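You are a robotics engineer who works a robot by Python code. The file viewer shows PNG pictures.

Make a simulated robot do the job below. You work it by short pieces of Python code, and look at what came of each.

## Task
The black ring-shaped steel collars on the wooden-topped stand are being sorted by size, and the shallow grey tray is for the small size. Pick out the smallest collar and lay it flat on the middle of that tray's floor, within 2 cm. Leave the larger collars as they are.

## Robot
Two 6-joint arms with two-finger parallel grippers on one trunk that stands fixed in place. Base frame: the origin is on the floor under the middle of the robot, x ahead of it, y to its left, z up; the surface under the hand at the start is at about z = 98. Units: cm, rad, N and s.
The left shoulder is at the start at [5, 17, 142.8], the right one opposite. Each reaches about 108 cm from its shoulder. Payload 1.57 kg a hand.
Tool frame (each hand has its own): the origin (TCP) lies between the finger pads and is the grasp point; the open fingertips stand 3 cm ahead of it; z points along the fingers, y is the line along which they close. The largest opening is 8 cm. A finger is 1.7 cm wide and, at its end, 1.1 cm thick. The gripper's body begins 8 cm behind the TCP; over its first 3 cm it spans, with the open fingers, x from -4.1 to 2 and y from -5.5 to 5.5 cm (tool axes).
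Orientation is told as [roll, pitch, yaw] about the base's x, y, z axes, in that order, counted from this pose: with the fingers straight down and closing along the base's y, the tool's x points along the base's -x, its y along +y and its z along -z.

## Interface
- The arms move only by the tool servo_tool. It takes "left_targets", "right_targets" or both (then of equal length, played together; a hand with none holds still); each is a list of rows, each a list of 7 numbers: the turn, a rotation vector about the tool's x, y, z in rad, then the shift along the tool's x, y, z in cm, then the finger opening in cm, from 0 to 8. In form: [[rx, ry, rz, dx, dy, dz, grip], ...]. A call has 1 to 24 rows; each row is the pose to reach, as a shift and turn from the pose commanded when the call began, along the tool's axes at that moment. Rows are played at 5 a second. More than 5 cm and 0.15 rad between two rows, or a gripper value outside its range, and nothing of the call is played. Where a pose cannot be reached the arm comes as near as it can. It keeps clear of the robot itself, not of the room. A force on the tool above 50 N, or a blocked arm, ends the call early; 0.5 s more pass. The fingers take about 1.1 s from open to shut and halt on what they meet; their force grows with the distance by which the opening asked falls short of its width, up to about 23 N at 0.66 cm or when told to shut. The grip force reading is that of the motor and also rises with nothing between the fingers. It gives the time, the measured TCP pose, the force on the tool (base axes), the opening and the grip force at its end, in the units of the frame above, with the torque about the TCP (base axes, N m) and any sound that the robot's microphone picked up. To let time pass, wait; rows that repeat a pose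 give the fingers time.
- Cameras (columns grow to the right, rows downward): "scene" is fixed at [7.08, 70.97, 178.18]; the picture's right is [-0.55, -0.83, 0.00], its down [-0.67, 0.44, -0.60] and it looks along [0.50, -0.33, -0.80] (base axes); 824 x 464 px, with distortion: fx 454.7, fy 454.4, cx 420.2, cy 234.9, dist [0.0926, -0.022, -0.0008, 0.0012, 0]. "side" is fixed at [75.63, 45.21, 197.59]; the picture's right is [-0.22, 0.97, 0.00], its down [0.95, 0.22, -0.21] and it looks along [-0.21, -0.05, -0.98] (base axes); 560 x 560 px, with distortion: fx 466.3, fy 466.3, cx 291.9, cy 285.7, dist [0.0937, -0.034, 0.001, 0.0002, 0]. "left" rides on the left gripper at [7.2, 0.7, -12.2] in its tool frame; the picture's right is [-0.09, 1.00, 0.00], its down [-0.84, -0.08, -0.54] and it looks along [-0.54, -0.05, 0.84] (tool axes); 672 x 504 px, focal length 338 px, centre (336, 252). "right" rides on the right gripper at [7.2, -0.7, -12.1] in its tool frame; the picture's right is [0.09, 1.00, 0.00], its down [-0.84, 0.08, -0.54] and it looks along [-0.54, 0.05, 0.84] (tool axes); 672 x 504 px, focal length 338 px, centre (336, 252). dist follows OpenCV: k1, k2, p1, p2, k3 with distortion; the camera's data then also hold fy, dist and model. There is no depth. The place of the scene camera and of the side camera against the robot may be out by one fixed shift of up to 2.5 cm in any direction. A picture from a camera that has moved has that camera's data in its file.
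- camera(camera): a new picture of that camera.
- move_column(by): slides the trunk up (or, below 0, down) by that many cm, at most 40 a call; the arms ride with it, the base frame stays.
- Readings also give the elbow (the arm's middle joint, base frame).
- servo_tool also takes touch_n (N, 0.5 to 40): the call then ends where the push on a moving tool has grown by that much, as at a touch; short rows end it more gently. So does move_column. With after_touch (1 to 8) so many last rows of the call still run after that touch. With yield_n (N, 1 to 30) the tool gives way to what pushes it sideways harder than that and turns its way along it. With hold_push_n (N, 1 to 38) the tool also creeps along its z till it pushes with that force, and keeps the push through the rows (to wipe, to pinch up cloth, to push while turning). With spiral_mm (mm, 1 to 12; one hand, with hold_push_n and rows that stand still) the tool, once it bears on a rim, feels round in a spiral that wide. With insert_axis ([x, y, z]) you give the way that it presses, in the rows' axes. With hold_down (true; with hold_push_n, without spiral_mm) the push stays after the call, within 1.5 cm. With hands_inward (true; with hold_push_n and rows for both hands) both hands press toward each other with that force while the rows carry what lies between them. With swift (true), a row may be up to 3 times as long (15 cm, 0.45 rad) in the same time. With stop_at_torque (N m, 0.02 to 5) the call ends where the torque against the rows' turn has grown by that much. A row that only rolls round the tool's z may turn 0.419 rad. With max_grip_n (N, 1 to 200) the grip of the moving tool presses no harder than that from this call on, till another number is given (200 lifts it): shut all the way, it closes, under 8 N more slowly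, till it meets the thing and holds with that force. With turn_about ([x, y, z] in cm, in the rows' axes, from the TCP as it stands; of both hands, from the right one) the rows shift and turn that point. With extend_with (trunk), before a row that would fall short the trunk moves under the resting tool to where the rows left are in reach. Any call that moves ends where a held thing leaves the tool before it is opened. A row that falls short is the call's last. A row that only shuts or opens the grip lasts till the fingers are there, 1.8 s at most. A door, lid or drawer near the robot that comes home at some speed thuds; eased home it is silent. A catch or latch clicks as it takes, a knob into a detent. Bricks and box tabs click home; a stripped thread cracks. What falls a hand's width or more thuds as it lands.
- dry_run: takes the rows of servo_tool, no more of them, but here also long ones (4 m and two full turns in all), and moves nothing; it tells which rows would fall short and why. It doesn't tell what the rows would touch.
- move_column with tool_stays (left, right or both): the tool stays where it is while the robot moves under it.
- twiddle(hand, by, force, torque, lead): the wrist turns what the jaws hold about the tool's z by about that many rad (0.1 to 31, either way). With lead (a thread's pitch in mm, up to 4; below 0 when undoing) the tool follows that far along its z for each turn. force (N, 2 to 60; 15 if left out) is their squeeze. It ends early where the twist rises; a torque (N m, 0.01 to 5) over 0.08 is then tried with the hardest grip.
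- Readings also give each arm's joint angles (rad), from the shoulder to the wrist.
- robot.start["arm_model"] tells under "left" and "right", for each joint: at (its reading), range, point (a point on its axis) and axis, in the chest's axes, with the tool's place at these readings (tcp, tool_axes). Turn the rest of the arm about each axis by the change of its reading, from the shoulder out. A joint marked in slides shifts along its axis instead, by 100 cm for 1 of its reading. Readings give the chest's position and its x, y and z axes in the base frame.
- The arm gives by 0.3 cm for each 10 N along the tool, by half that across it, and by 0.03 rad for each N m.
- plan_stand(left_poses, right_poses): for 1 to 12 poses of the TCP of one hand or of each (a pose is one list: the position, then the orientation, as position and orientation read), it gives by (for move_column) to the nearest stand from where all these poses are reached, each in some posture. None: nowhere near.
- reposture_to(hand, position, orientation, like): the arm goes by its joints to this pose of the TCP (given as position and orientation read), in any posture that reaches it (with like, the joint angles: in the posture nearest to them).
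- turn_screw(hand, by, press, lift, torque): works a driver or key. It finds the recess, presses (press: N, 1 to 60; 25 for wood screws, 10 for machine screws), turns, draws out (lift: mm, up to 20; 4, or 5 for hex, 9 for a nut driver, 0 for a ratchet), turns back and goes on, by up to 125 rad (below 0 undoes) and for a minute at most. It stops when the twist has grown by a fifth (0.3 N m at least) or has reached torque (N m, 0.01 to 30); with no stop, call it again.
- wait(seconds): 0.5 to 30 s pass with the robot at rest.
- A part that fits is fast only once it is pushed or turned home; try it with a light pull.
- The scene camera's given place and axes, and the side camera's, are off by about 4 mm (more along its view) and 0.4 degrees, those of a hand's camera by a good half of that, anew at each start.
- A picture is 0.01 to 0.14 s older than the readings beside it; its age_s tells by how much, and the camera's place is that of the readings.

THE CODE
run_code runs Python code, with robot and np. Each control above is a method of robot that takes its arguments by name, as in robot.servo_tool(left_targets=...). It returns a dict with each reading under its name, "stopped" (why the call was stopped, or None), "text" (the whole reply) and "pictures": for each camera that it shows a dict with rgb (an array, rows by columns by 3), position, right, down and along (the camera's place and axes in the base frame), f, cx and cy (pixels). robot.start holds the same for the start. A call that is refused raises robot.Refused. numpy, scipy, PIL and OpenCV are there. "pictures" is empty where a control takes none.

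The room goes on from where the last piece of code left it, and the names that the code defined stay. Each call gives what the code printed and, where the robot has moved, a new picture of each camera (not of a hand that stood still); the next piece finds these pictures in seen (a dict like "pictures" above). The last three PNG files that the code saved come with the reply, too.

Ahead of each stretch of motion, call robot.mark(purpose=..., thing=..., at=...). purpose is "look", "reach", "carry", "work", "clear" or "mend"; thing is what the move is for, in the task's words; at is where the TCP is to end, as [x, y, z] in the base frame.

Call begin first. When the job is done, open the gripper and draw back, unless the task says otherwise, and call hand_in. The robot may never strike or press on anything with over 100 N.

Request:
begin()

```text
The code runs in /workdir/runs/start0.
t: 0.0
left_position: [20.85, 63.62, 120.79]
left_orientation: [-0.001, 0.001, 0.001]
left_force: [0.1, 0.0, 1.1]
left_wrist_torque: [-0.01, -0.03, 0.0]
left_gripper_width: 8.01
left_grasp_force: 0.0
left_joint angles: [1.243, 0.0, 0.054, 0.037, 0.0, -1.571, -1.243]
left_elbow: [17.74, 54.09, 142.96]
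right_position: [62.2, 2.52, 120.71]
right_orientation: [-0.002, 0.001, 0.0]
right_force: [0.1, 1.3, -0.7]
right_wrist_torque: [-0.01, 0.01, -0.01]
right_gripper_width: 8.0
right_grasp_force: 0.0
right_joint angles: [-0.328, 0.0, 0.089, 0.115, 0.0, -1.571, 0.328]
right_elbow: [52.59, -0.9, 142.71]
trunk travel left (down, up): [-93.3, 3.7]
chest position: [-0.01, 0.15, 142.69]
chest axes: [[1.0, 0.0, 0.0], [0.0, 1.0, -0.0009], [0.0, 0.0009, 1.0]]
at 0 s; pictures: scene, right, left, side
```

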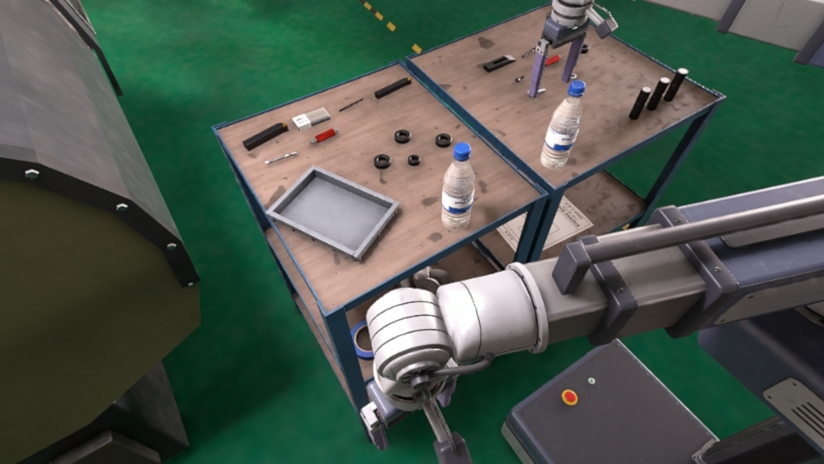

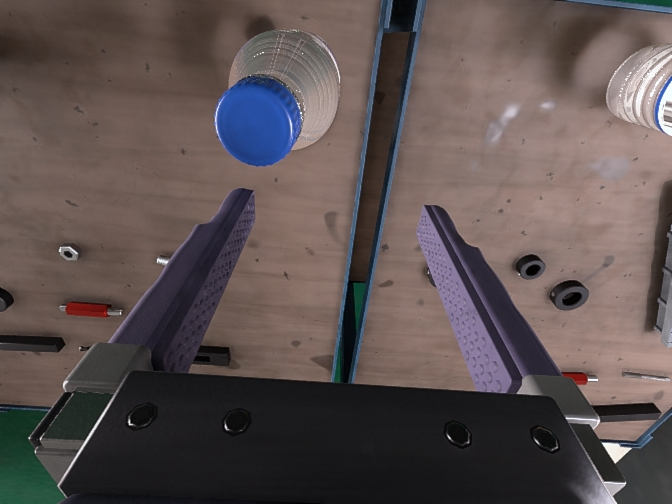

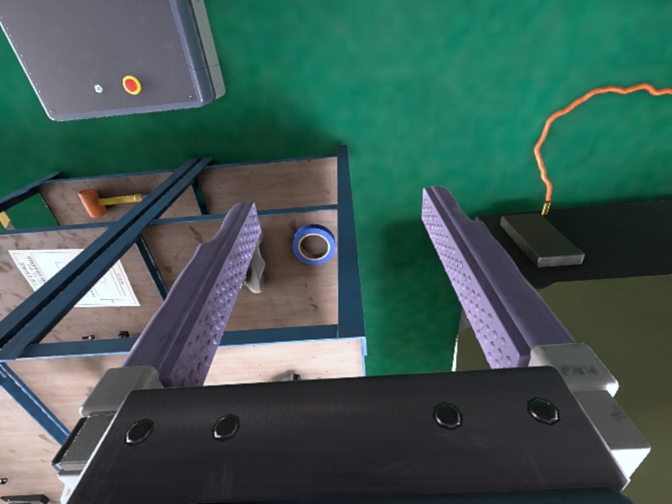

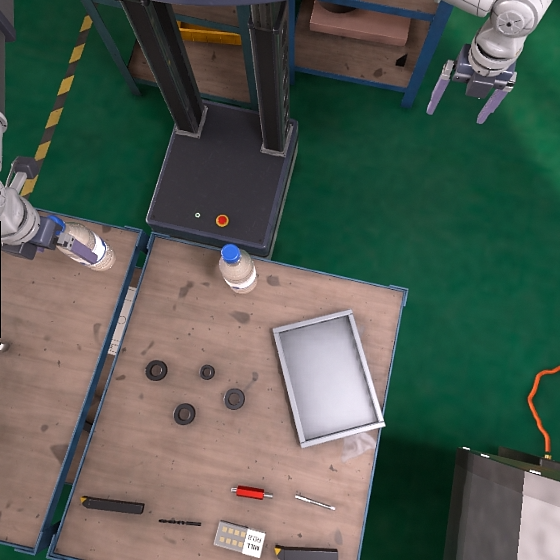

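```python
import cv2, json
from PIL import Image
S=robot.start
for k,v in S.items():
    if k not in('pictures','text'): print(k,v)
P=S['pictures']
for c,p in P.items():
    print(c,{k:(v if k!='rgb' else v.shape) for k,v in p.items()})
def crop(p,x0,y0,x1,y1,s,name):
    im=Image.fromarray(p['rgb'][y0:y1,x0:x1].astype(np.uint8)).resize(((x1-x0)*s,(y1-y0)*s),Image.BICUBIC); im.save(name)
crop(P['side'],130,340,270,440,8,'a.png')
crop(P['scene'],350,110,490,200,8,'b.png')
crop(P['right'],480,230,620,330,8,'c.png')
```

```text
stopped None
t 0.0
left_position [20.85, 63.62, 120.79]
left_orientation [-0.001, 0.001, 0.001]
left_force [0.1, 0.0, 1.1]
left_wrist_torque [-0.01, -0.03, 0.0]
left_gripper_width 8.01
left_grasp_force 0.0
left_joint angles [1.243, 0.0, 0.054, 0.037, 0.0, -1.571, -1.243]
left_elbow [17.74, 54.09, 142.96]
right_position [62.2, 2.52, 120.71]
right_orientation [-0.002, 0.001, 0.0]
right_force [0.1, 1.3, -0.7]
right_wrist_torque [-0.01, 0.01, -0.01]
right_gripper_width 8.0
right_grasp_force 0.0
right_joint angles [-0.328, 0.0, 0.089, 0.115, 0.0, -1.571, 0.328]
right_elbow [52.59, -0.9, 142.71]
trunk travel left (down, up) [-93.3, 3.7]
chest position [-0.01, 0.15, 142.69]
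chest axes [[1.0, 0.0, 0.0], [0.0, 1.0, -0.0009], [0.0, 0.0009, 1.0]]
arm_model {'left': {'at': [1.2432, 0.0, 0.05463, 0.03665, 0.0, -1.57097, -1.2432], 'range': [[-1.8675, 1.8675], [0.0, 0.0], [0.0, 0.24435], [0.0, 0.24435], [-2.86234, 2.86234], [-2.00713, 2.00713], [-3.00197, 3.00197]], 'point': [[5.0, 16.88, -10.92], [5.0, 16.87, 0.08], [15.77, 48.56, 0.11], [17.6, 53.93, 0.12], [17.6, 53.93, 0.12], [20.82, 63.4, 0.12], [20.81, 63.4, -6.38]], 'axis': [[0.0, -0.0009, 1.0], [0.0, 0.0, 0.0], [0.3218, 0.9468, 0.0009], [0.3218, 0.9468, 0.0009], [-0.3218, -0.9468, -0.0009], [0.9468, -0.3217, -0.0004], [0.0001, -0.0008, 1.0]], 'slides': [False, False, True, True, False, False, False], 'tcp': [20.81, 63.42, -21.88], 'tool_axes': [[-1.0, 0.0, 0.0001], [0.0, 1.0, 0.0008], [-0.0001, 0.0008, -1.0]]}, 'right': {'at': [-0.32812, 0.0, 0.08849, 0.11484, 0.0, -1.5708, 0.32812], 'range': [[-1.8675, 1.8675], [0.0, 0.0], [0.0, 0.24435], [0.0, 0.24435], [-2.86234, 2.86234], [-2.00713, 2.00713], [-3.00197, 3.00197]], 'point': [[5.0, -17.12, -10.95], [5.0, -17.13, 0.05], [39.89, -5.25, 0.06], [52.65, -0.91, 0.07], [52.65, -0.91, 0.07], [62.12, 2.32, 0.07], [62.12, 2.32, -6.43]], 'axis': [[0.0, 0.0009, -1.0], [0.0, 0.0, 0.0], [0.9466, 0.3223, 0.0003], [0.9466, 0.3223, 0.0003], [0.9466, 0.3223, 0.0003], [0.3223, -0.9466, -0.0008], [0.0, 0.0009, -1.0]], 'slides': [False, False, True, True, False, False, False], 'tcp': [62.12, 2.34, -21.93], 'tool_axes': [[-1.0, 0.0, 0.0], [0.0, 1.0, 0.0009], [0.0, 0.0009, -1.0]]}}
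scene {'position': array([  7.08,  70.97, 178.18]), 'right': array([-0.5512, -0.8344,  0.    ]), 'down': array([-0.6651,  0.4393, -0.6039]), 'along': array([ 0.5038, -0.3328, -0.7971]), 'f': 454.7, 'cx': 420.2, 'cy': 234.9, 'fy': 454.4, 'dist': array([ 0.0926, -0.022 , -0.0008,  0.0012,  0.    ]), 'model': 'radial', 'age_s': 0.046, 'rgb': (464, 824, 3)}
right {'position': array([ 54.82,   1.9 , 133.02]), 'right': array([-0.0918,  0.9957, -0.0024]), 'down': array([0.8369, 0.0784, 0.5418]), 'along': array([ 0.5396,  0.0477, -0.8405]), 'f': 337.9, 'cx': 336.0, 'cy': 252.0, 'age_s': 0.021, 'rgb': (504, 672, 3)}
left {'position': array([ 13.56,  64.28, 132.81]), 'right': array([ 9.290e-02,  9.957e-01, -1.000e-04]), 'down': array([ 0.8369, -0.0779,  0.5417]), 'along': array([ 0.5394, -0.0504, -0.8406]), 'f': 337.9, 'cx': 336.0, 'cy': 252.0, 'age_s': 0.046, 'rgb': (504, 672, 3)}
side {'position': array([ 75.63,  45.21, 197.59]), 'right': array([-0.2232,  0.9748,  0.    ]), 'down': array([ 0.9525,  0.2181, -0.2123]), 'along': array([-0.207 , -0.0474, -0.9772]), 'f': 466.3, 'cx': 291.9, 'cy': 285.7, 'fy': 466.3, 'dist': array([ 0.0937, -0.034 ,  0.001 ,  0.0002,  0.    ]), 'model': 'radial', 'age_s': 0.029, 'rgb': (560, 560, 3)}
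at 0 s; pictures: a.png, b.png, c.png
```

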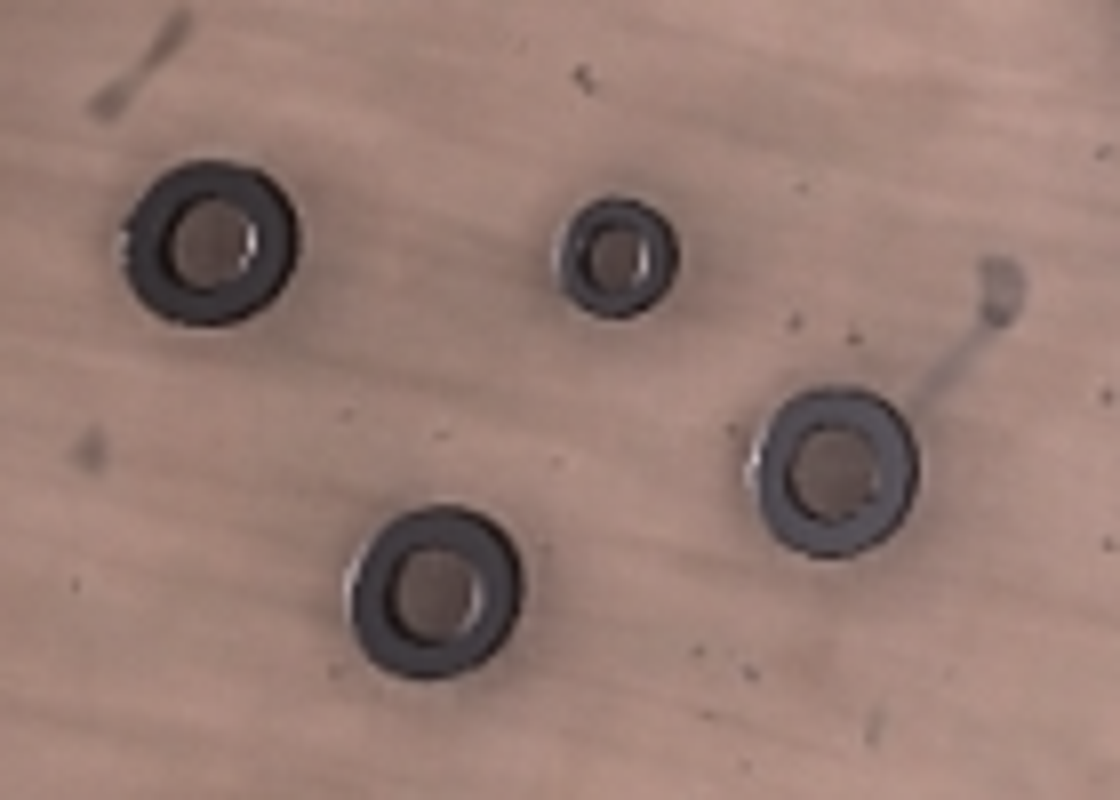

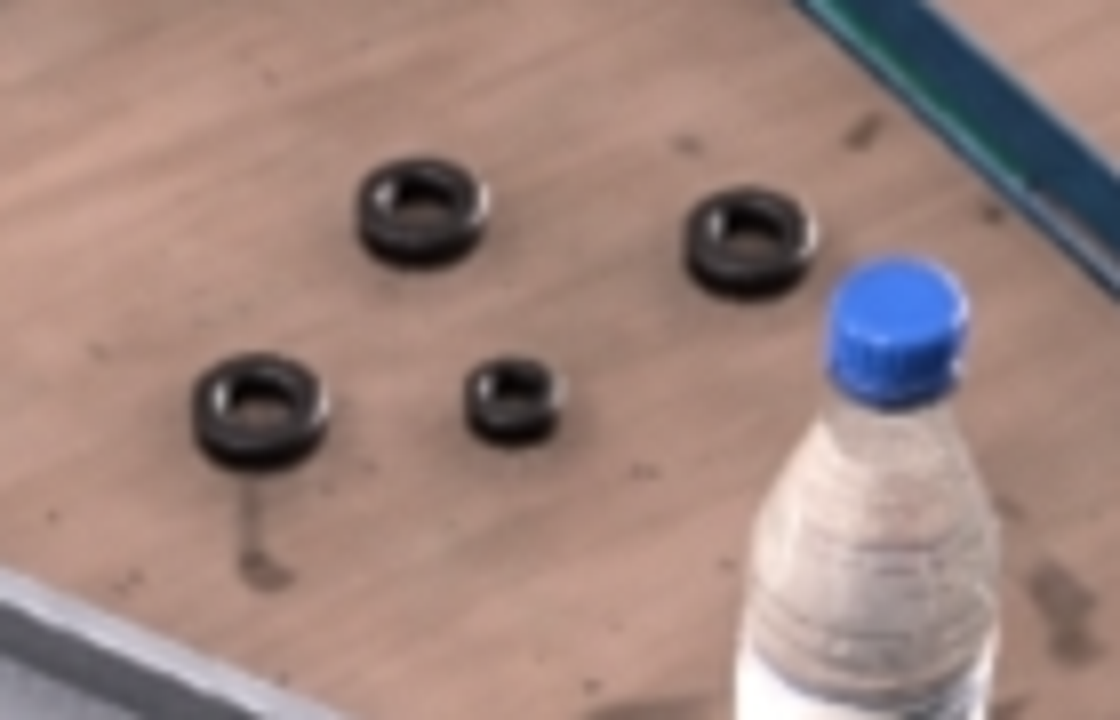

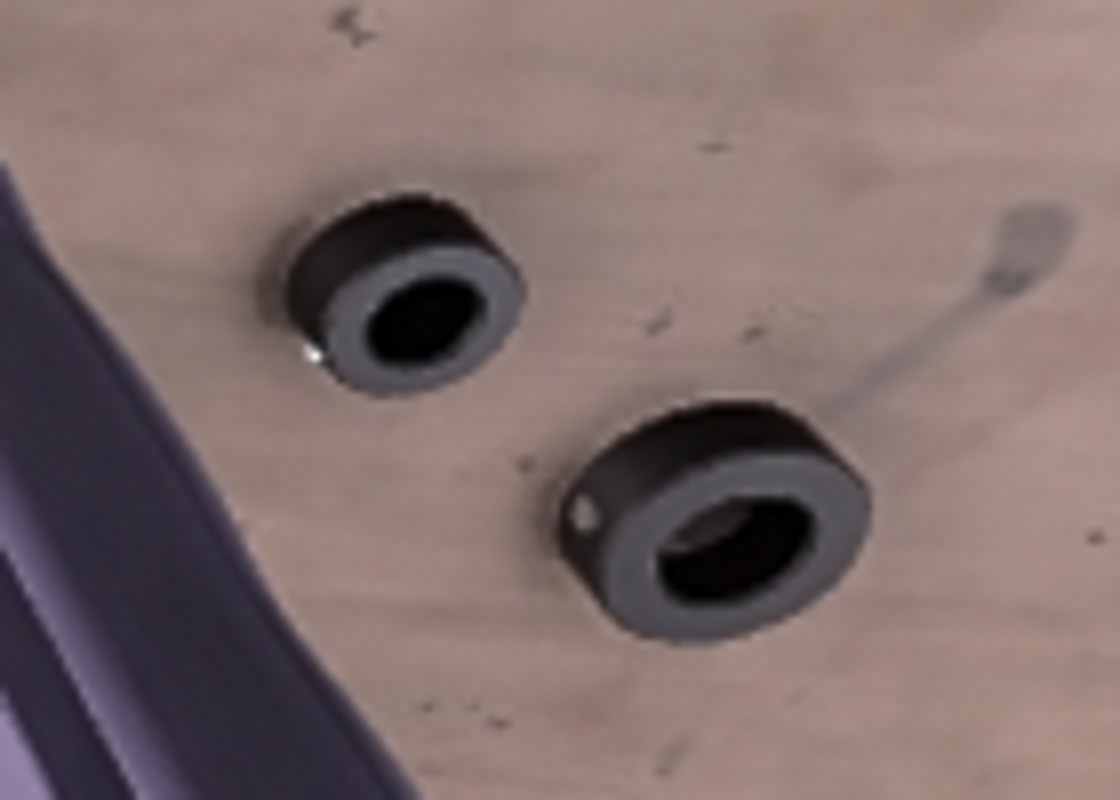

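```python
def ray(p,u,v):
    K=np.array([[p['f'],0,p['cx']],[0,p.get('fy',p['f']),p['cy']],[0,0,1]])
    d=np.array(p.get('dist',np.zeros(5)),float)
    x,y=cv2.undistortPoints(np.array([[[u,v]]],float),K,d)[0,0]
    r=x*np.array(p['right'])+y*np.array(p['down'])+np.array(p['along'])
    return np.array(p['position'],float),r/np.linalg.norm(r)
def onz(p,u,v,z):
    o,r=ray(p,u,v); return o+r*(z-o[2])/r[2]
def tri(obs):
    A=np.zeros((3,3));b=np.zeros(3);R=[]
    for p,u,v in obs:
        o,r=ray(p,u,v);M=np.eye(3)-np.outer(r,r);A+=M;b+=M@o;R.append((o,M))
    X=np.linalg.solve(A,b)
    return X.round(2),[round(float(np.linalg.norm(M@(X-o))),2) for o,M in R]
def proj(p,X):
    X=np.atleast_2d(X)-np.array(p['position'])
    C=np.stack([X@p['right'],X@p['down'],X@p['along']],1)
    K=np.array([[p['f'],0,p['cx']],[0,p.get('fy',p['f']),p['cy']],[0,0,1]])
    d=np.array(p.get('dist',np.zeros(5)),float)
    return cv2.projectPoints(C,np.zeros(3),np.zeros(3),K,d)[0][:,0]
sd,sc,rt=P['side'],P['scene'],P['right']
f=lambda x0,y0,u,v:(x0+u/8-.5,y0+v/8-.5)
sm=[(sd,*f(130,340,615,259)),(sc,*f(350,110,513,391)),(rt,*f(480,230,426,320))]
bg=[(sd,*f(130,340,834,473)),(sc,*f(350,110,260,399)),(rt,*f(480,230,735,548))]
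for n,o in(('small',sm),('big',bg)):
    print(n,tri(o),tri(o[:2]),tri(o[1:]),tri([o[0],o[2]]))
    for z in (99,99.5,100): print(z,[onz(*q,z).round(2) for q in o])
print('cap1',tri([(sd,230,252),(sc,462,148)]))
print('cap2',tri([(rt,254,125),(sc,577,84)]))
crop(sd,260,295,400,460,6,'a.png')
crop(sc,255,155,410,270,7,'b.png')
crop(sc,480,10,640,110,7,'c.png')
```

```text
small (array([ 76.32,  27.29, 100.54]), [0.28, 0.34, 0.31]) (array([ 76.35,  27.4 , 100.94]), [0.23, 0.23]) (array([ 76.13,  27.11, 100.74]), [0.26, 0.26]) (array([ 76.38,  27.49, 100.  ]), [0.08, 0.08])
99 [array([76.46, 27.26, 99.  ]), array([78.04, 26.07, 99.  ]), array([76.95, 28.3 , 99.  ])]
99.5 [array([76.45, 27.35, 99.5 ]), array([77.59, 26.35, 99.5 ]), array([76.63, 27.91, 99.5 ])]
100 [array([ 76.45,  27.44, 100.  ]), array([ 77.14,  26.64, 100.  ]), array([ 76.3 ,  27.52, 100.  ])]
big (array([ 80.2 ,  33.98, 100.53]), [0.33, 0.41, 0.36]) (array([ 80.19,  34.1 , 101.07]), [0.27, 0.27]) (array([ 80.  ,  33.74, 100.72]), [0.32, 0.32]) (array([80.28, 34.26, 99.92]), [0.07, 0.07])
99 [array([80.39, 34.12, 99.  ]), array([82.07, 32.84, 99.  ]), array([80.92, 35.19, 99.  ])]
99.5 [array([80.36, 34.17, 99.5 ]), array([81.59, 33.08, 99.5 ]), array([80.54, 34.7 , 99.5 ])]
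100 [array([ 80.34,  34.23, 100.  ]), array([ 81.12,  33.32, 100.  ]), array([ 80.16,  34.21, 100.  ])]
cap1 (array([ 55.9,  29.7, 120.8]), [0.17, 0.17])
cap2 (array([ 57.56,  -0.59, 121.41]), [0.02, 0.02])
at 0 s; pictures: a.png, b.png, c.png
```

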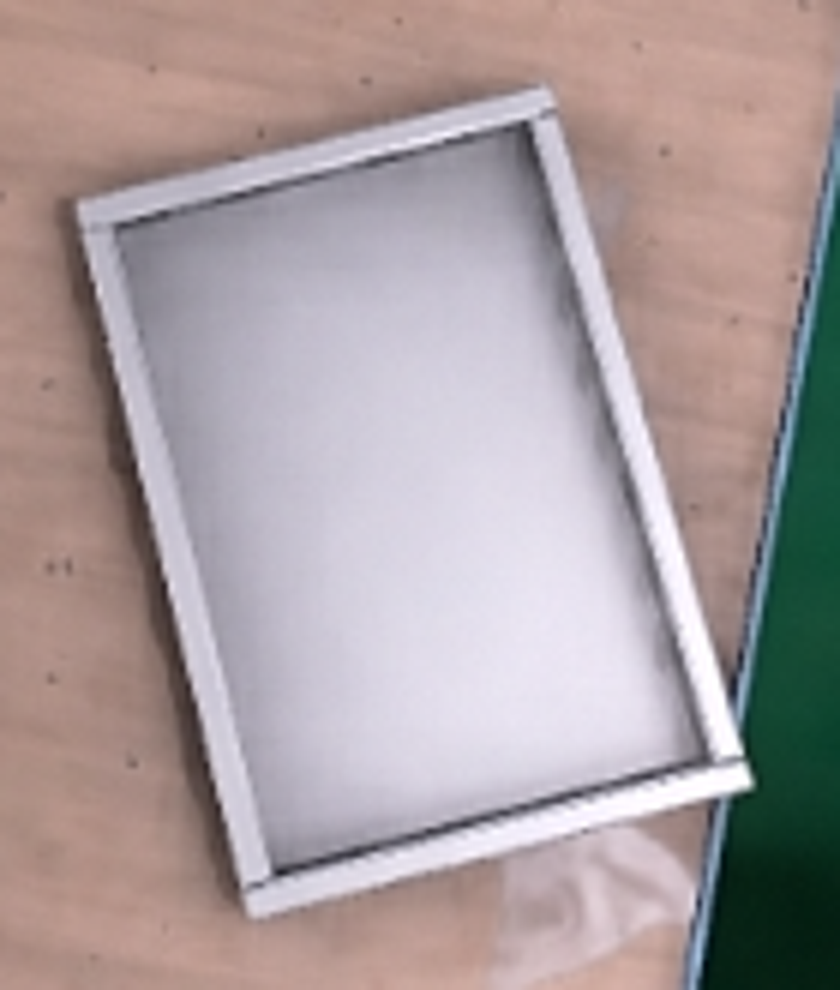

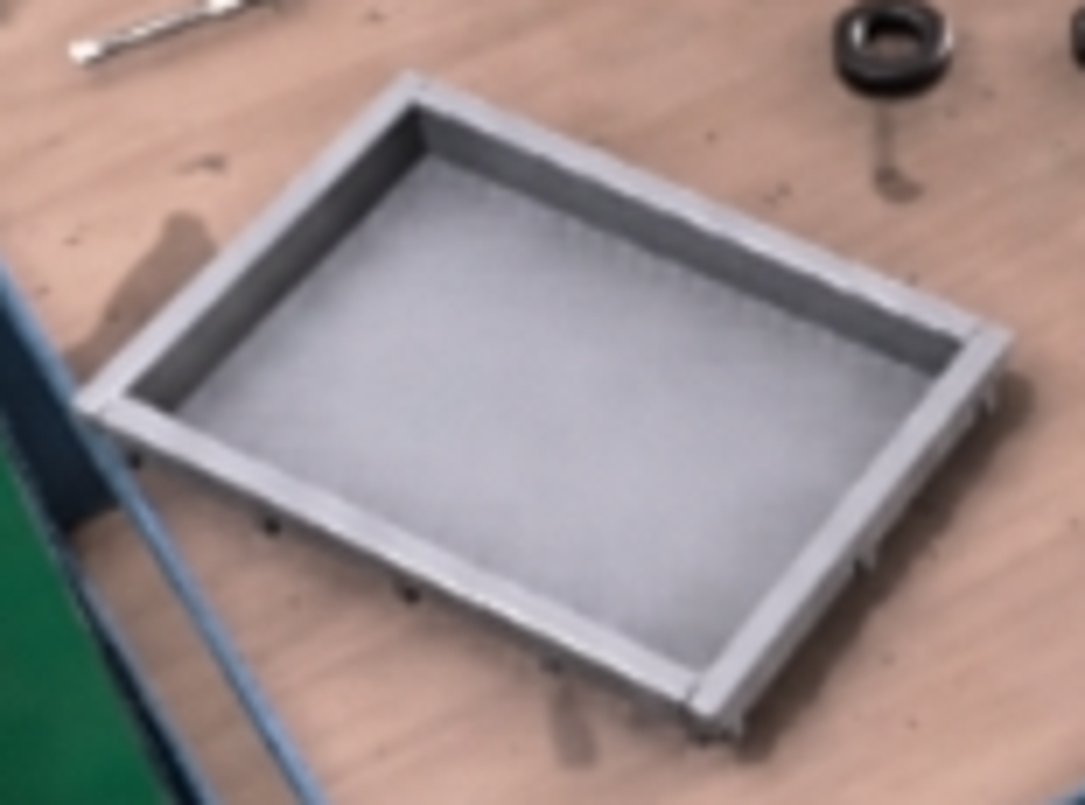

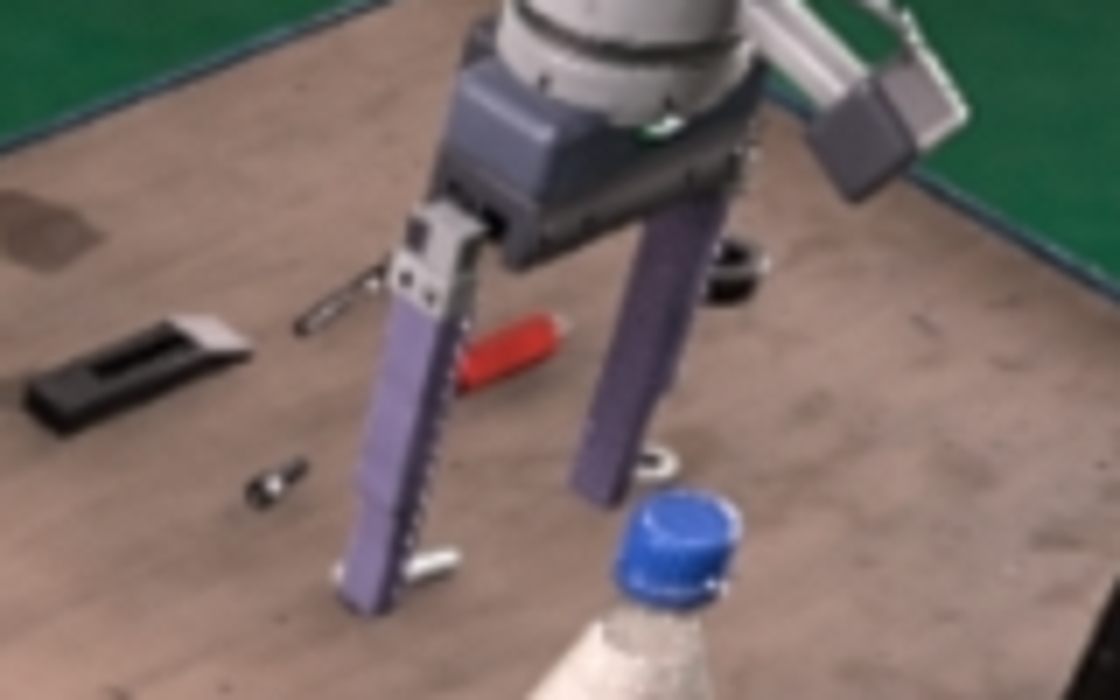

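```python
g=lambda x0,y0,s,u,v:(x0+u/s-.5,y0+v/s-.5)
cs=[(78,203),(551,85),(754,788),(249,920)]
cc=[(1014,335),(715,718),(73,402),(410,70)]
T=[]
for a,b in zip(cs,cc):
    X,e=tri([(sd,*g(260,295,6,*a)),(sc,*g(255,155,7,*b))]);print(X,e);T.append(X)
T=np.array(T);print(T.mean(0),[np.linalg.norm(T[i]-T[i-1]) for i in range(4)])
print(onz(sc,*g(480,10,7,730,260),100), onz(sc,*g(480,10,7,765,260),100), onz(rt,12,298,100))
crop(rt,0,230,130,360,8,'a.png')
crop(sc,565,30,605,65,24,'b.png')
crop(sc,200,0,824,330,2,'c.png')
print(proj(sc,[[62.2,2.52+4.5,117.7],[62.2,2.52-4.5,117.7]]), g(480,10,7,365,605),g(480,10,7,598,495))
print(proj(sd,[[20.85,63.62+4.5,117.8],[20.85,63.62-4.5,117.8],[62.2,2.52+4.5,117.7],[62.2,2.52-4.5,117.7]]))
```

```text
[ 64.98  38.51 102.58] [0.24, 0.24]
[ 57.38  53.37 102.5 ] [0.26, 0.26]
[ 78.43  64.09 102.7 ] [0.28, 0.28]
[ 86.05  49.18 102.63] [0.23, 0.23]
[ 71.71    51.2875 102.6025] [np.float64(23.617711574155525), np.float64(16.69089572191978), np.float64(23.623312638154715), np.float64(16.74447371522915)]
[ 88.89120135 -42.37513061 100.        ] [ 88.02959462 -43.56667834 100.        ] [ 86.85144873 -36.81856869 100.        ]
[[529.156524   101.17090304]
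 [561.13798807  86.2611297 ]] (531.6428571428571, 95.92857142857143) (564.9285714285714, 80.21428571428571)
[[478.67091037 122.4117837 ]
 [430.00878187 113.34123693]
 [ 95.91698782 261.95740408]
 [ 45.09592729 250.67945795]]
at 0 s; pictures: a.png, b.png, c.png
```

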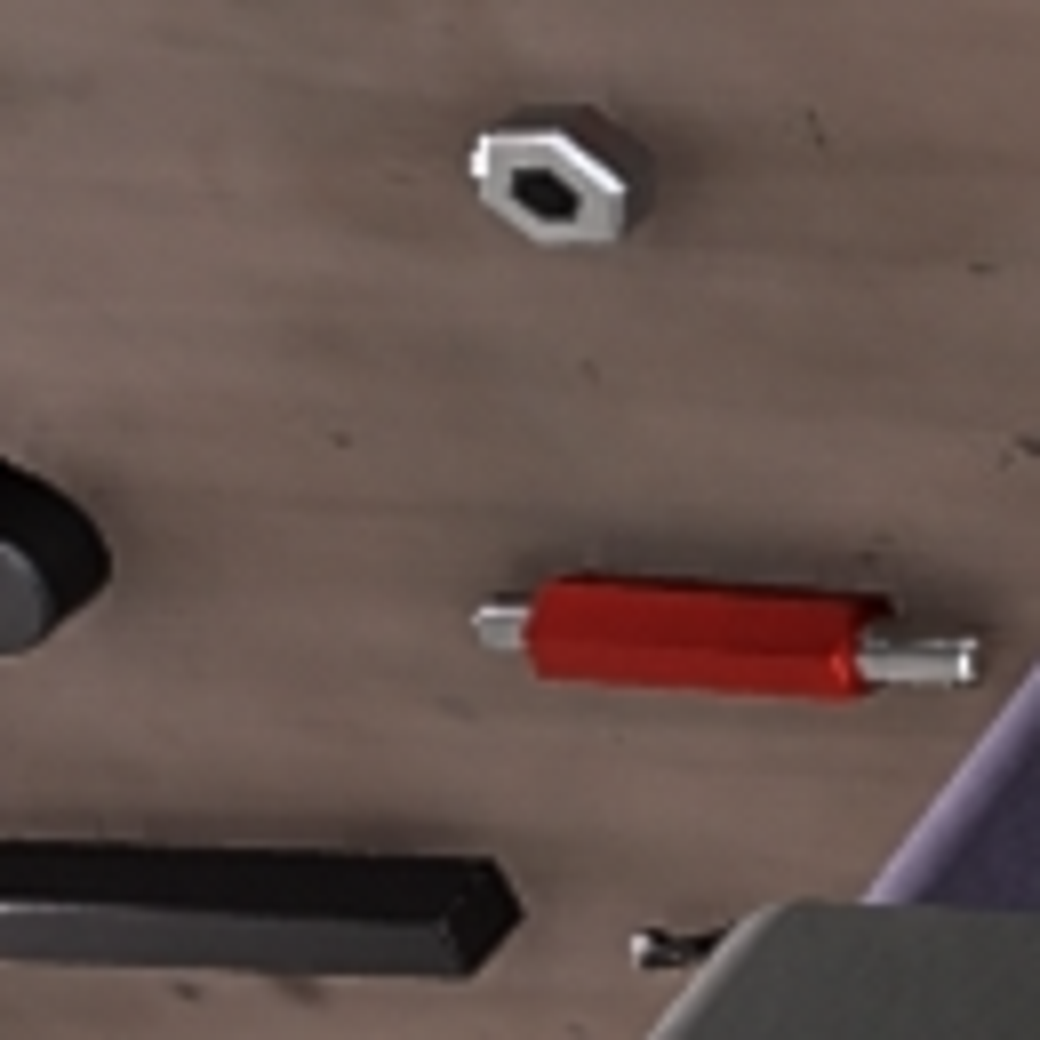

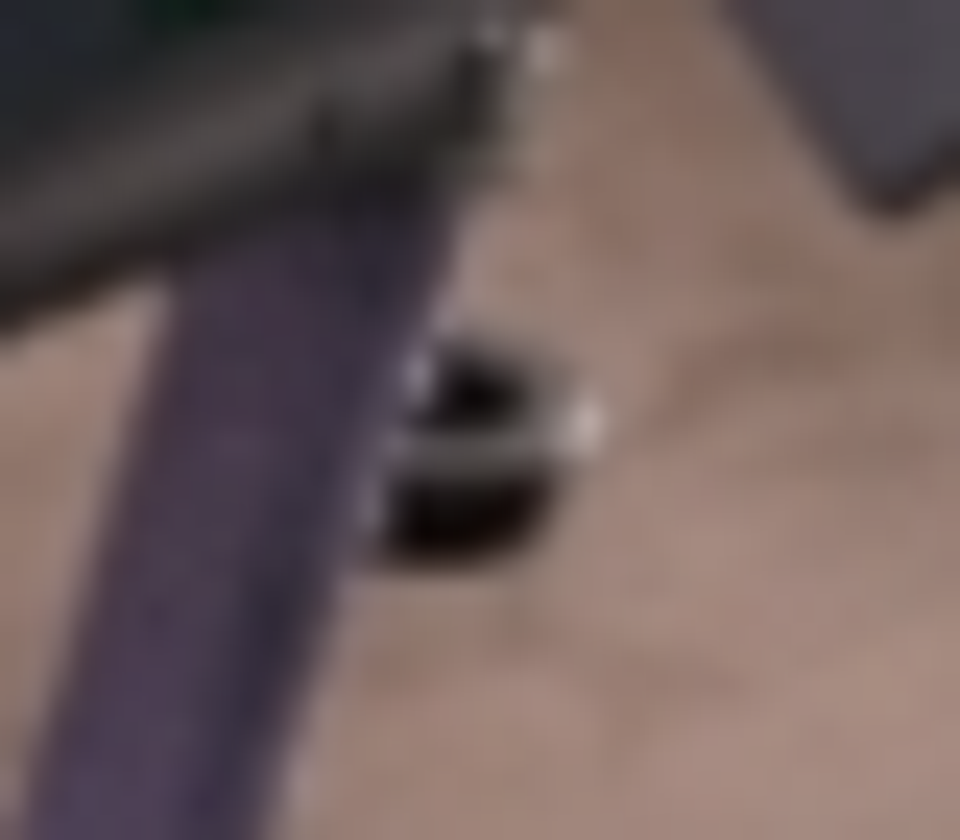

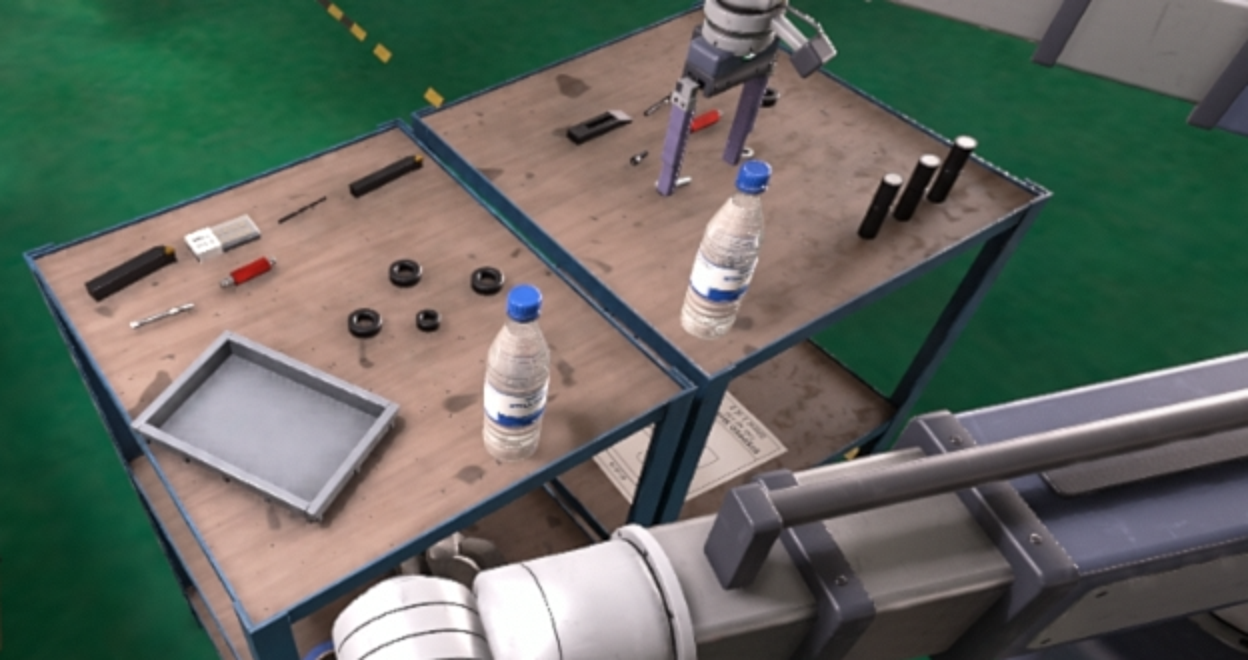

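```python
def avg(cam,n=8):
    ps=[robot.camera(camera=cam)['pictures'][cam] for _ in range(n)]
    p=dict(ps[-1]);p['rgb']=np.mean([q['rgb'].astype(float) for q in ps],0);return p
rt2=avg('right',4);sc2=avg('scene',6);sd2=avg('side',4)
def cropg(p,x0,y0,x1,y1,s,name,gam=0.6):
    a=(255*(p['rgb'][y0:y1,x0:x1]/255.)**gam).astype(np.uint8)
    Image.fromarray(a).resize(((x1-x0)*s,(y1-y0)*s),Image.BICUBIC).save(name)
cropg(rt2,0,280,40,320,24,'a.png')
cropg(sc2,573,38,597,60,40,'b.png')
crop(sd2,0,130,300,330,4,'c.png')
from scipy.spatial.transform import Rotation as Rot
for dz in (2,5,10,19):
    print(dz,robot.dry_run(right_targets=[[0,0,0,-14,25,dz,6]])['text'])
print(robot.plan_stand(right_poses=[[76.4,27.5,101.7,0,0,0]])['text'])
print(robot.plan_stand(right_poses=[[71.7,51.3,102,0,0,0]])['text'])
print(robot.plan_stand(left_poses=[[71.7,51.3,102,0,0,0],[76.4,27.5,101.7,0,0,0]])['text'])
```

```text
2 right hand would fall short: row 1 (row 1: the arm can't take that pose from this posture; short by 25.1 cm and 0.0 rad; no clear posture reaches the last pose from here; with extend_with the robot looks for a place from which the rows are in reach)
5 right hand would fall short: row 1 (row 1: the arm can't take that pose from this posture; short by 27.9 cm and 0.0 rad; the last pose is in reach with the trunk moved by -5.0 cm; with extend_with the robot looks for a place from which the rows are in reach)
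10 right hand would fall short: row 1 (row 1: the arm can't take that pose from this posture; short by 30.0 cm and 0.0 rad; the last pose is in reach with the trunk moved by -10.0 cm; with extend_with the robot looks for a place from which the rows are in reach)
19 right hand would fall short: row 1 (row 1: the arm can't take that pose from this posture; short by 34.3 cm and 0.0 rad; no clear posture reaches the last pose from here; with extend_with the robot looks for a place from which the rows are in reach)
by: None
by: None
by: None
at 0 s; pictures: scene, side, a.png, b.png, c.png
```

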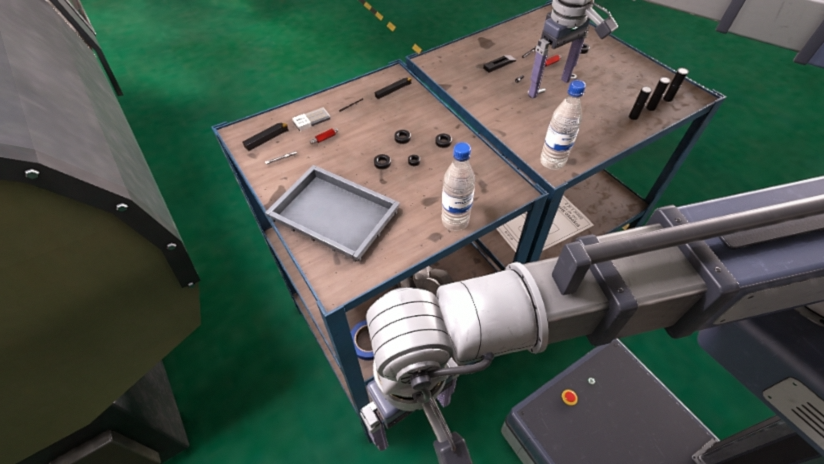

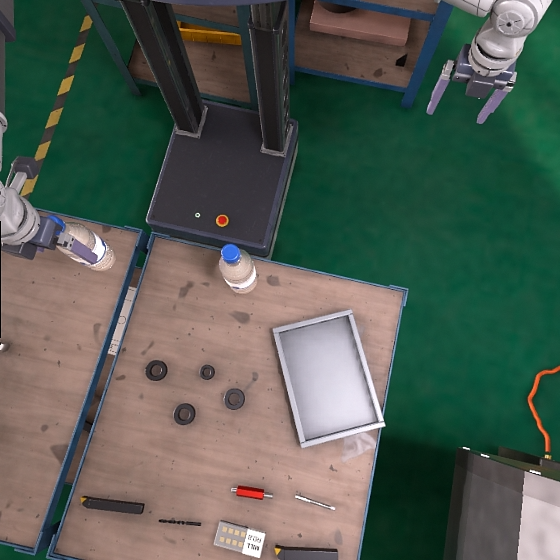

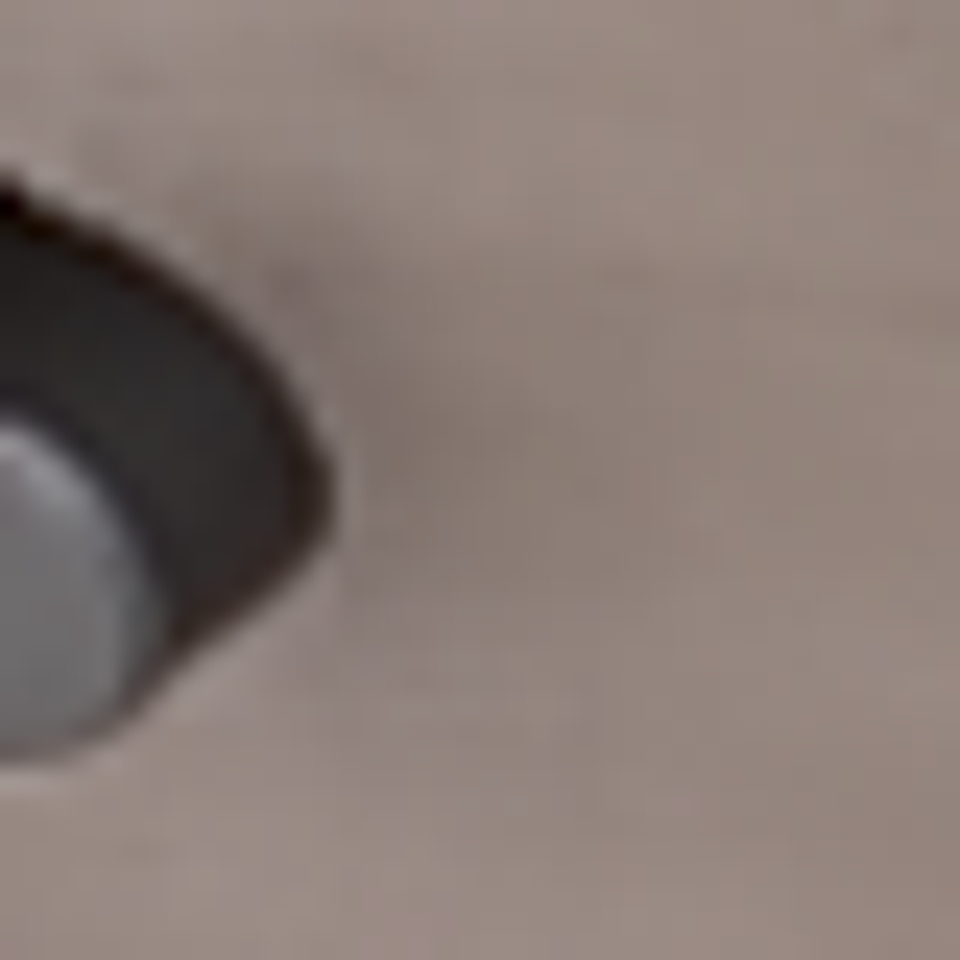

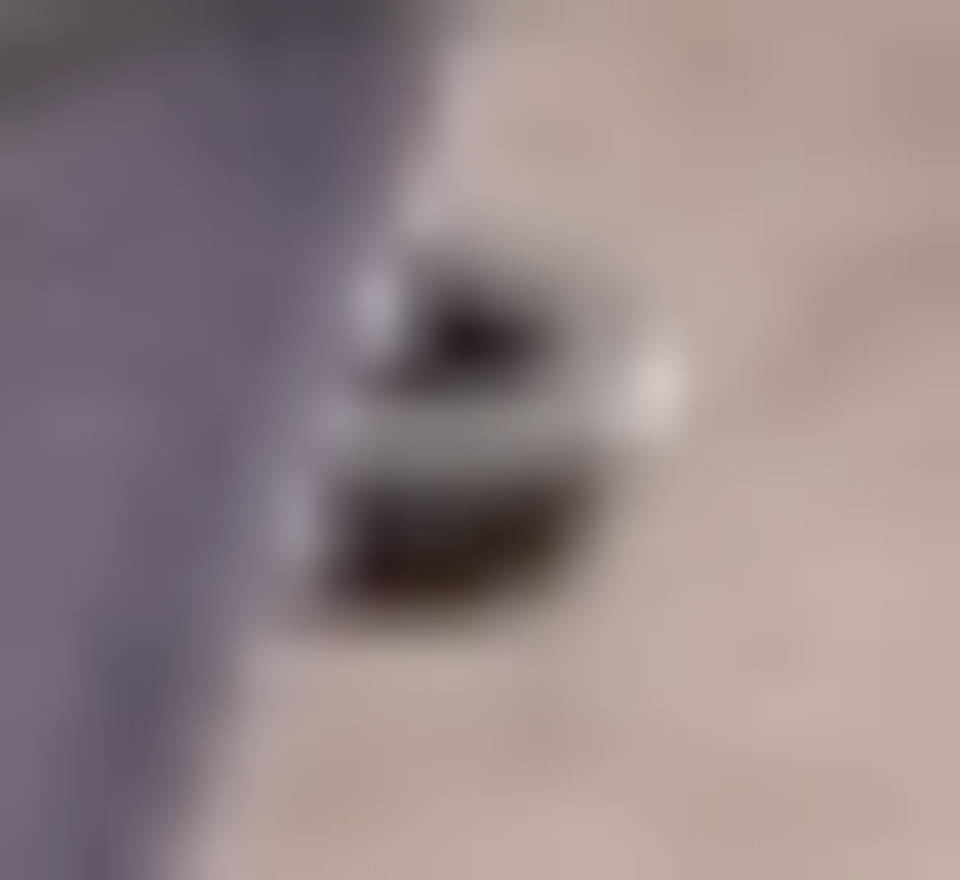

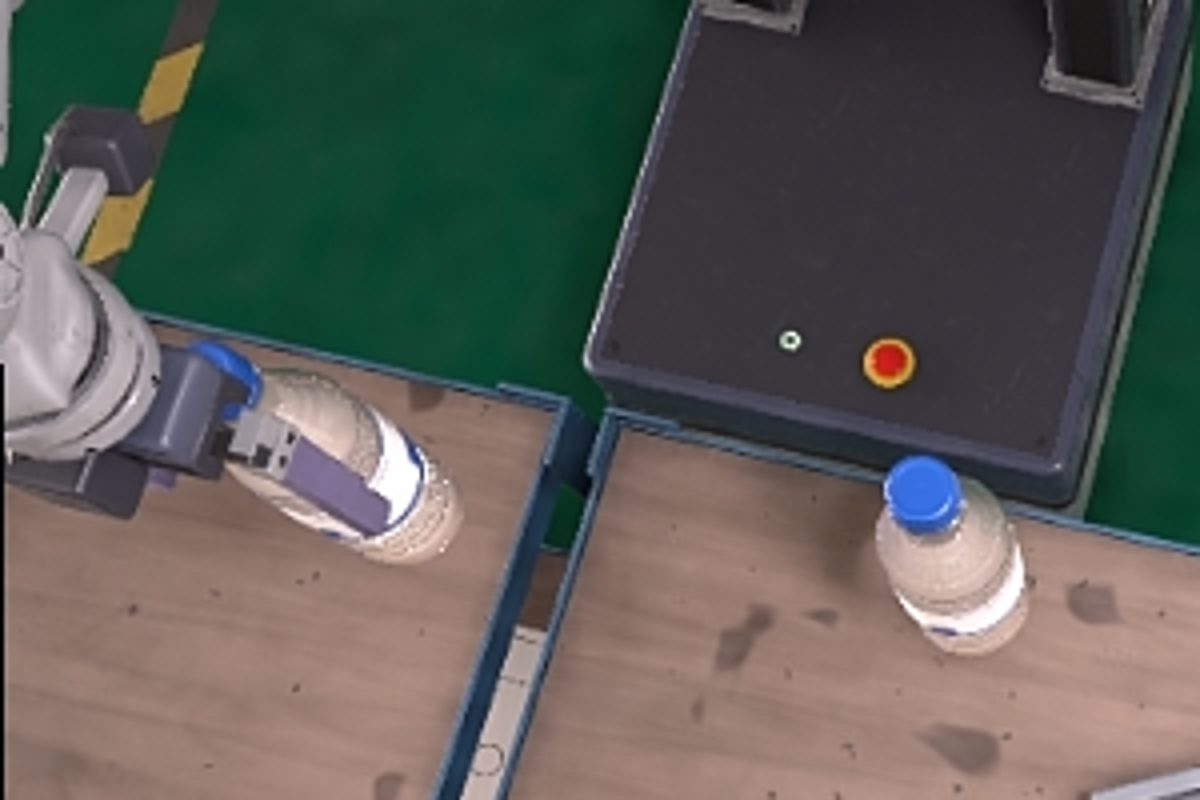

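```python
for r in ([0,0,0,-14,25,0,6],[0,0,0,0,0,0.2,6],[0,0,0,0,0,0.5,6],[0,0,0,0,0,1,6],[0,0,0,0,0,3,6],[0,0,0,0,0,-2,6],[0,-0.3,0,0,0,0,6],[0,-0.3,0,-6.5,0,-0.98,6]):
    print(r,robot.dry_run(right_targets=[r])['text'])
from scipy.optimize import least_squares
def fitring(p,bot,top,z0,init):
    def res(q):
        x,y,R,h=q
        return [np.linalg.norm(onz(p,*b,z0)[:2]-[x,y])-R for b in bot]+[np.linalg.norm(onz(p,*t,z0+h)[:2]-[x,y])-R for t in top]
    s=least_squares(res,init);return s.x.round(2),np.abs(s.fun).max().round(3)
G=lambda L,x0,y0,s:[g(x0,y0,s,*a) for a in L]
print('far ring',fitring(rt,G([(0,170),(100,222),(200,292),(280,380),(328,460),(336,505)],0,280,24),G([(0,405),(70,450),(130,525),(165,610),(130,715),(70,755),(0,762)],0,280,24),98.5,[88,-41,1.6,1.4]))
print('small',fitring(rt,G([(287,295),(305,245),(350,208),(410,193),(450,205)],480,230,8),G([(326,335),(350,285),(400,252),(460,242),(510,262),(526,295),(500,348),(450,383),(390,397),(345,380)],480,230,8),98.5,[76,27,1.6,1.4]))
print('big',fitring(rt,G([(558,520),(590,460),(660,415),(740,400),(790,412)],480,230,8),G([(600,580),(630,515),(700,465),(780,448),(850,470),(873,510),(845,575),(770,627),(690,644),(625,625)],480,230,8),98.5,[80,34,2,1.4]))
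```

```text
[0, 0, 0, -14, 25, 0, 6] every row is in reach
[0, 0, 0, 0, 0, 0.2, 6] every row is in reach
[0, 0, 0, 0, 0, 0.5, 6] right hand would fall short: row 1 (row 1: the arm can't take that pose from this posture; short by 0.5 cm and 0.0 rad; no clear posture reaches the last pose from here; with extend_with the robot looks for a place from which the rows are in reach)
[0, 0, 0, 0, 0, 1, 6] right hand would fall short: row 1 (row 1: the arm can't take that pose from this posture; short by 1.0 cm and 0.0 rad; no clear posture reaches the last pose from here; with extend_with the robot looks for a place from which the rows are in reach)
[0, 0, 0, 0, 0, 3, 6] right hand would fall short: row 1 (row 1: the arm can't take that pose from this posture; short by 3.0 cm and 0.0 rad; no clear posture reaches the last pose from here; with extend_with the robot looks for a place from which the rows are in reach)
[0, 0, 0, 0, 0, -2, 6] right hand would fall short: row 1 (row 1: the arm can't take that pose from this posture; short by 2.0 cm and 0.0 rad; no clear posture reaches the last pose from here; with extend_with the robot looks for a place from which the rows are in reach)
[0, -0.3, 0, 0, 0, 0, 6] right hand would fall short: row 1 (row 1: the arm can't take that pose from this posture; short by 0.2 cm and 0.157 rad; no clear posture reaches the last pose from here; it does with the tool turned by [0.0, 0.262, 0.0] rad about the base axes; with extend_with the robot looks for a place from which the rows are in reach)
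[0, -0.3, 0, -6.5, 0, -0.98, 6] right hand would fall short: row 1 (row 1: the arm can't take that pose from this posture; short by 4.4 cm and 0.209 rad; another posture of the arm reaches the last pose; with extend_with the robot looks for a place from which the rows are in reach)
far ring (array([ 88.04, -40.24,   1.8 ,   1.11]), np.float64(0.045))
small (array([76.43, 27.64,  1.43,  1.3 ]), np.float64(0.046))
big (array([80.35, 34.44,  2.04,  1.27]), np.float64(0.038))
at 0 s; pictures: scene, side
```

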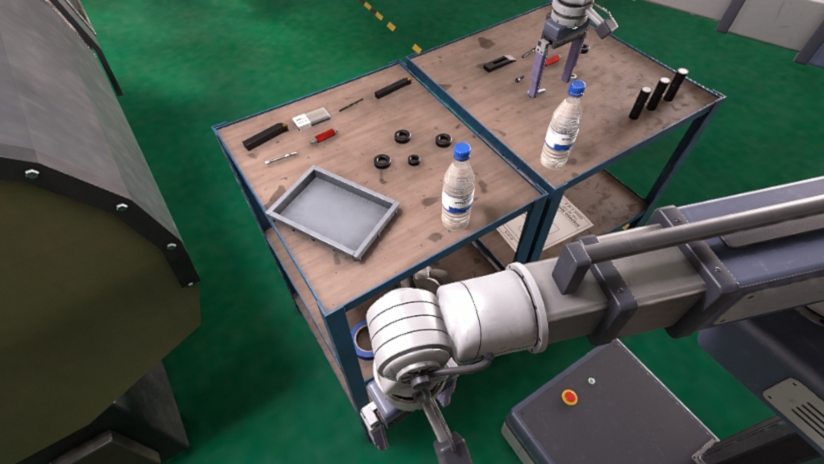

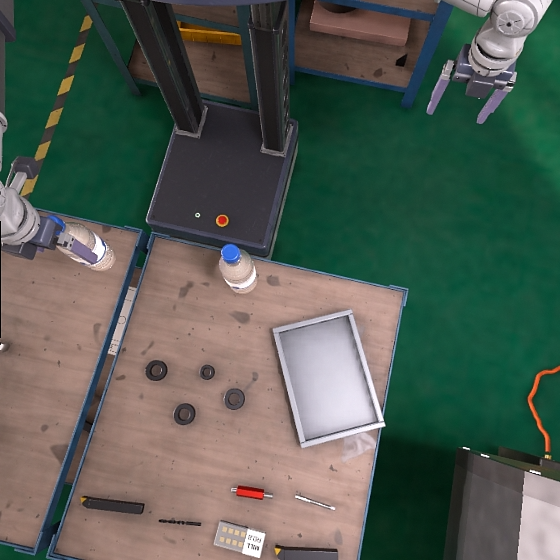

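```python
R0=np.diag([-1.,1,-1])
def Rof(o): return Rot.from_euler('xyz',o).as_matrix()@R0
LW=22.0
SH=np.array([5,-17.])
B1=np.array([55.9,29.7]);B2=np.array([57.56,-0.59])
def rows_to(pos,ori,Wxy,ori1,g0,g1,n,hold=0):
    pos=np.array(pos);Ra=Rof(ori);W0=pos-LW*Ra[:,2];W1=np.array([*Wxy,W0[2]])
    out=[]
    for i in range(1,n+1):
        t=i/n;s=t*t*(3-2*t)
        R=Rof(np.array(ori)*(1-s)+np.array(ori1)*s);W=W0*(1-s)+W1*s
        p=W+LW*R[:,2]
        out.append([*Rot.from_matrix(Ra.T@R).as_rotvec(),*(Ra.T@(p-pos)),g0+(g1-g0)*min(1,t*1.5)])
    out+= [out[-1]]*hold
    return [[float(x) for x in r] for r in out]
def wrist_for(xy,ori,L=24.65): return np.array(xy)-L*Rof(ori)[:2,2]
def clear(W):
    d=W-SH;r=np.linalg.norm(d);d/=r
    return round(r,1),[(round(float(d@(b-SH)),1),round(float(d[0]*(b-SH)[1]-d[1]*(b-SH)[0]),1)) for b in (B1,B2)]
print([onz(sd,u,v,100).round(1) for u,v in ((156,370),(184,413.5),(234,398.5))])
tau=np.radians(24)
C=np.array([76.4,27.55]);TC=np.array([71.7,51.4])
op=[0,-tau,np.radians(33)]
Wp=wrist_for(C,op);print(Wp,clear(Wp))
for a in (0,5,10,15,20):
    o=[0,-tau,np.radians(a)];W=wrist_for(TC,o);print(a,W,clear(W))
ot=[0,-tau,np.radians(8)];Wt=wrist_for(TC,ot)
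r1=rows_to(S['right_position'],S['right_orientation'],Wp,op,8,5.5,12)
print(robot.dry_run(right_targets=r1)['text'])
r2=rows_to(S['right_position'],S['right_orientation'],Wt,ot,8,5.5,22)
print(robot.dry_run(right_targets=r2)['text'])
print(np.round(r1,2))
```

```text
[array([ 78.3,  17.4, 100. ]), array([ 85.2,  25.3, 100. ]), array([ 80.3,  34.3, 100. ])]
[67.99144003 22.08941731] (np.float64(74.1), [(67.9, 12.8), (53.3, -13.8)])
0 [61.67394175 51.4       ] (np.float64(88.8), [(68.4, -9.4), (46.2, -30.0)])
5 [61.71209393 50.52617145] (np.float64(88.2), [(68.5, -8.9), (46.4, -29.7)])
10 [61.8262601  49.65899326] (np.float64(87.6), [(68.6, -8.4), (46.6, -29.4)])
15 [62.0155714  48.80506518] (np.float64(87.1), [(68.6, -7.9), (46.8, -29.0)])
20 [62.27858705 47.97088612] (np.float64(86.6), [(68.7, -7.3), (47.1, -28.6)])
every row is in reach
right hand would fall short: row 22 (row 22: joint 2, 3 at its end (1 is at the shoulder); short by 0.4 cm and 0.0 rad; no clear posture reaches the last pose from here; with extend_with the robot looks for a place from which the rows are in reach)
[[-0.000e+00 -1.000e-02 -1.000e-02 -3.000e-01  3.900e-01 -0.000e+00
   7.690e+00]
 [-0.000e+00 -3.000e-02 -4.000e-02 -1.110e+00  1.480e+00 -1.000e-02
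   7.380e+00]
 [-0.000e+00 -7.000e-02 -9.000e-02 -2.340e+00  3.190e+00 -5.000e-02
   7.060e+00]
 [-1.000e-02 -1.100e-01 -1.500e-01 -3.860e+00  5.430e+00 -1.400e-01
   6.750e+00]
 [-2.000e-02 -1.600e-01 -2.200e-01 -5.560e+00  8.100e+00 -2.900e-01
   6.440e+00]
 [-3.000e-02 -2.100e-01 -2.900e-01 -7.290e+00  1.108e+01 -5.100e-01
   6.120e+00]
 [-5.000e-02 -2.600e-01 -3.600e-01 -8.940e+00  1.420e+01 -7.800e-01
   5.810e+00]
 [-7.000e-02 -3.100e-01 -4.200e-01 -1.041e+01  1.727e+01 -1.090e+00
   5.500e+00]
 [-9.000e-02 -3.500e-01 -4.800e-01 -1.162e+01  2.006e+01 -1.410e+00
   5.500e+00]
 [-1.000e-01 -3.800e-01 -5.300e-01 -1.253e+01  2.235e+01 -1.690e+00
   5.500e+00]
 [-1.200e-01 -4.000e-01 -5.600e-01 -1.310e+01  2.388e+01 -1.890e+00
   5.500e+00]
 [-1.200e-01 -4.100e-01 -5.700e-01 -1.329e+01  2.444e+01 -1.960e+00
   5.500e+00]]
at 0 s; pictures: scene, side
```

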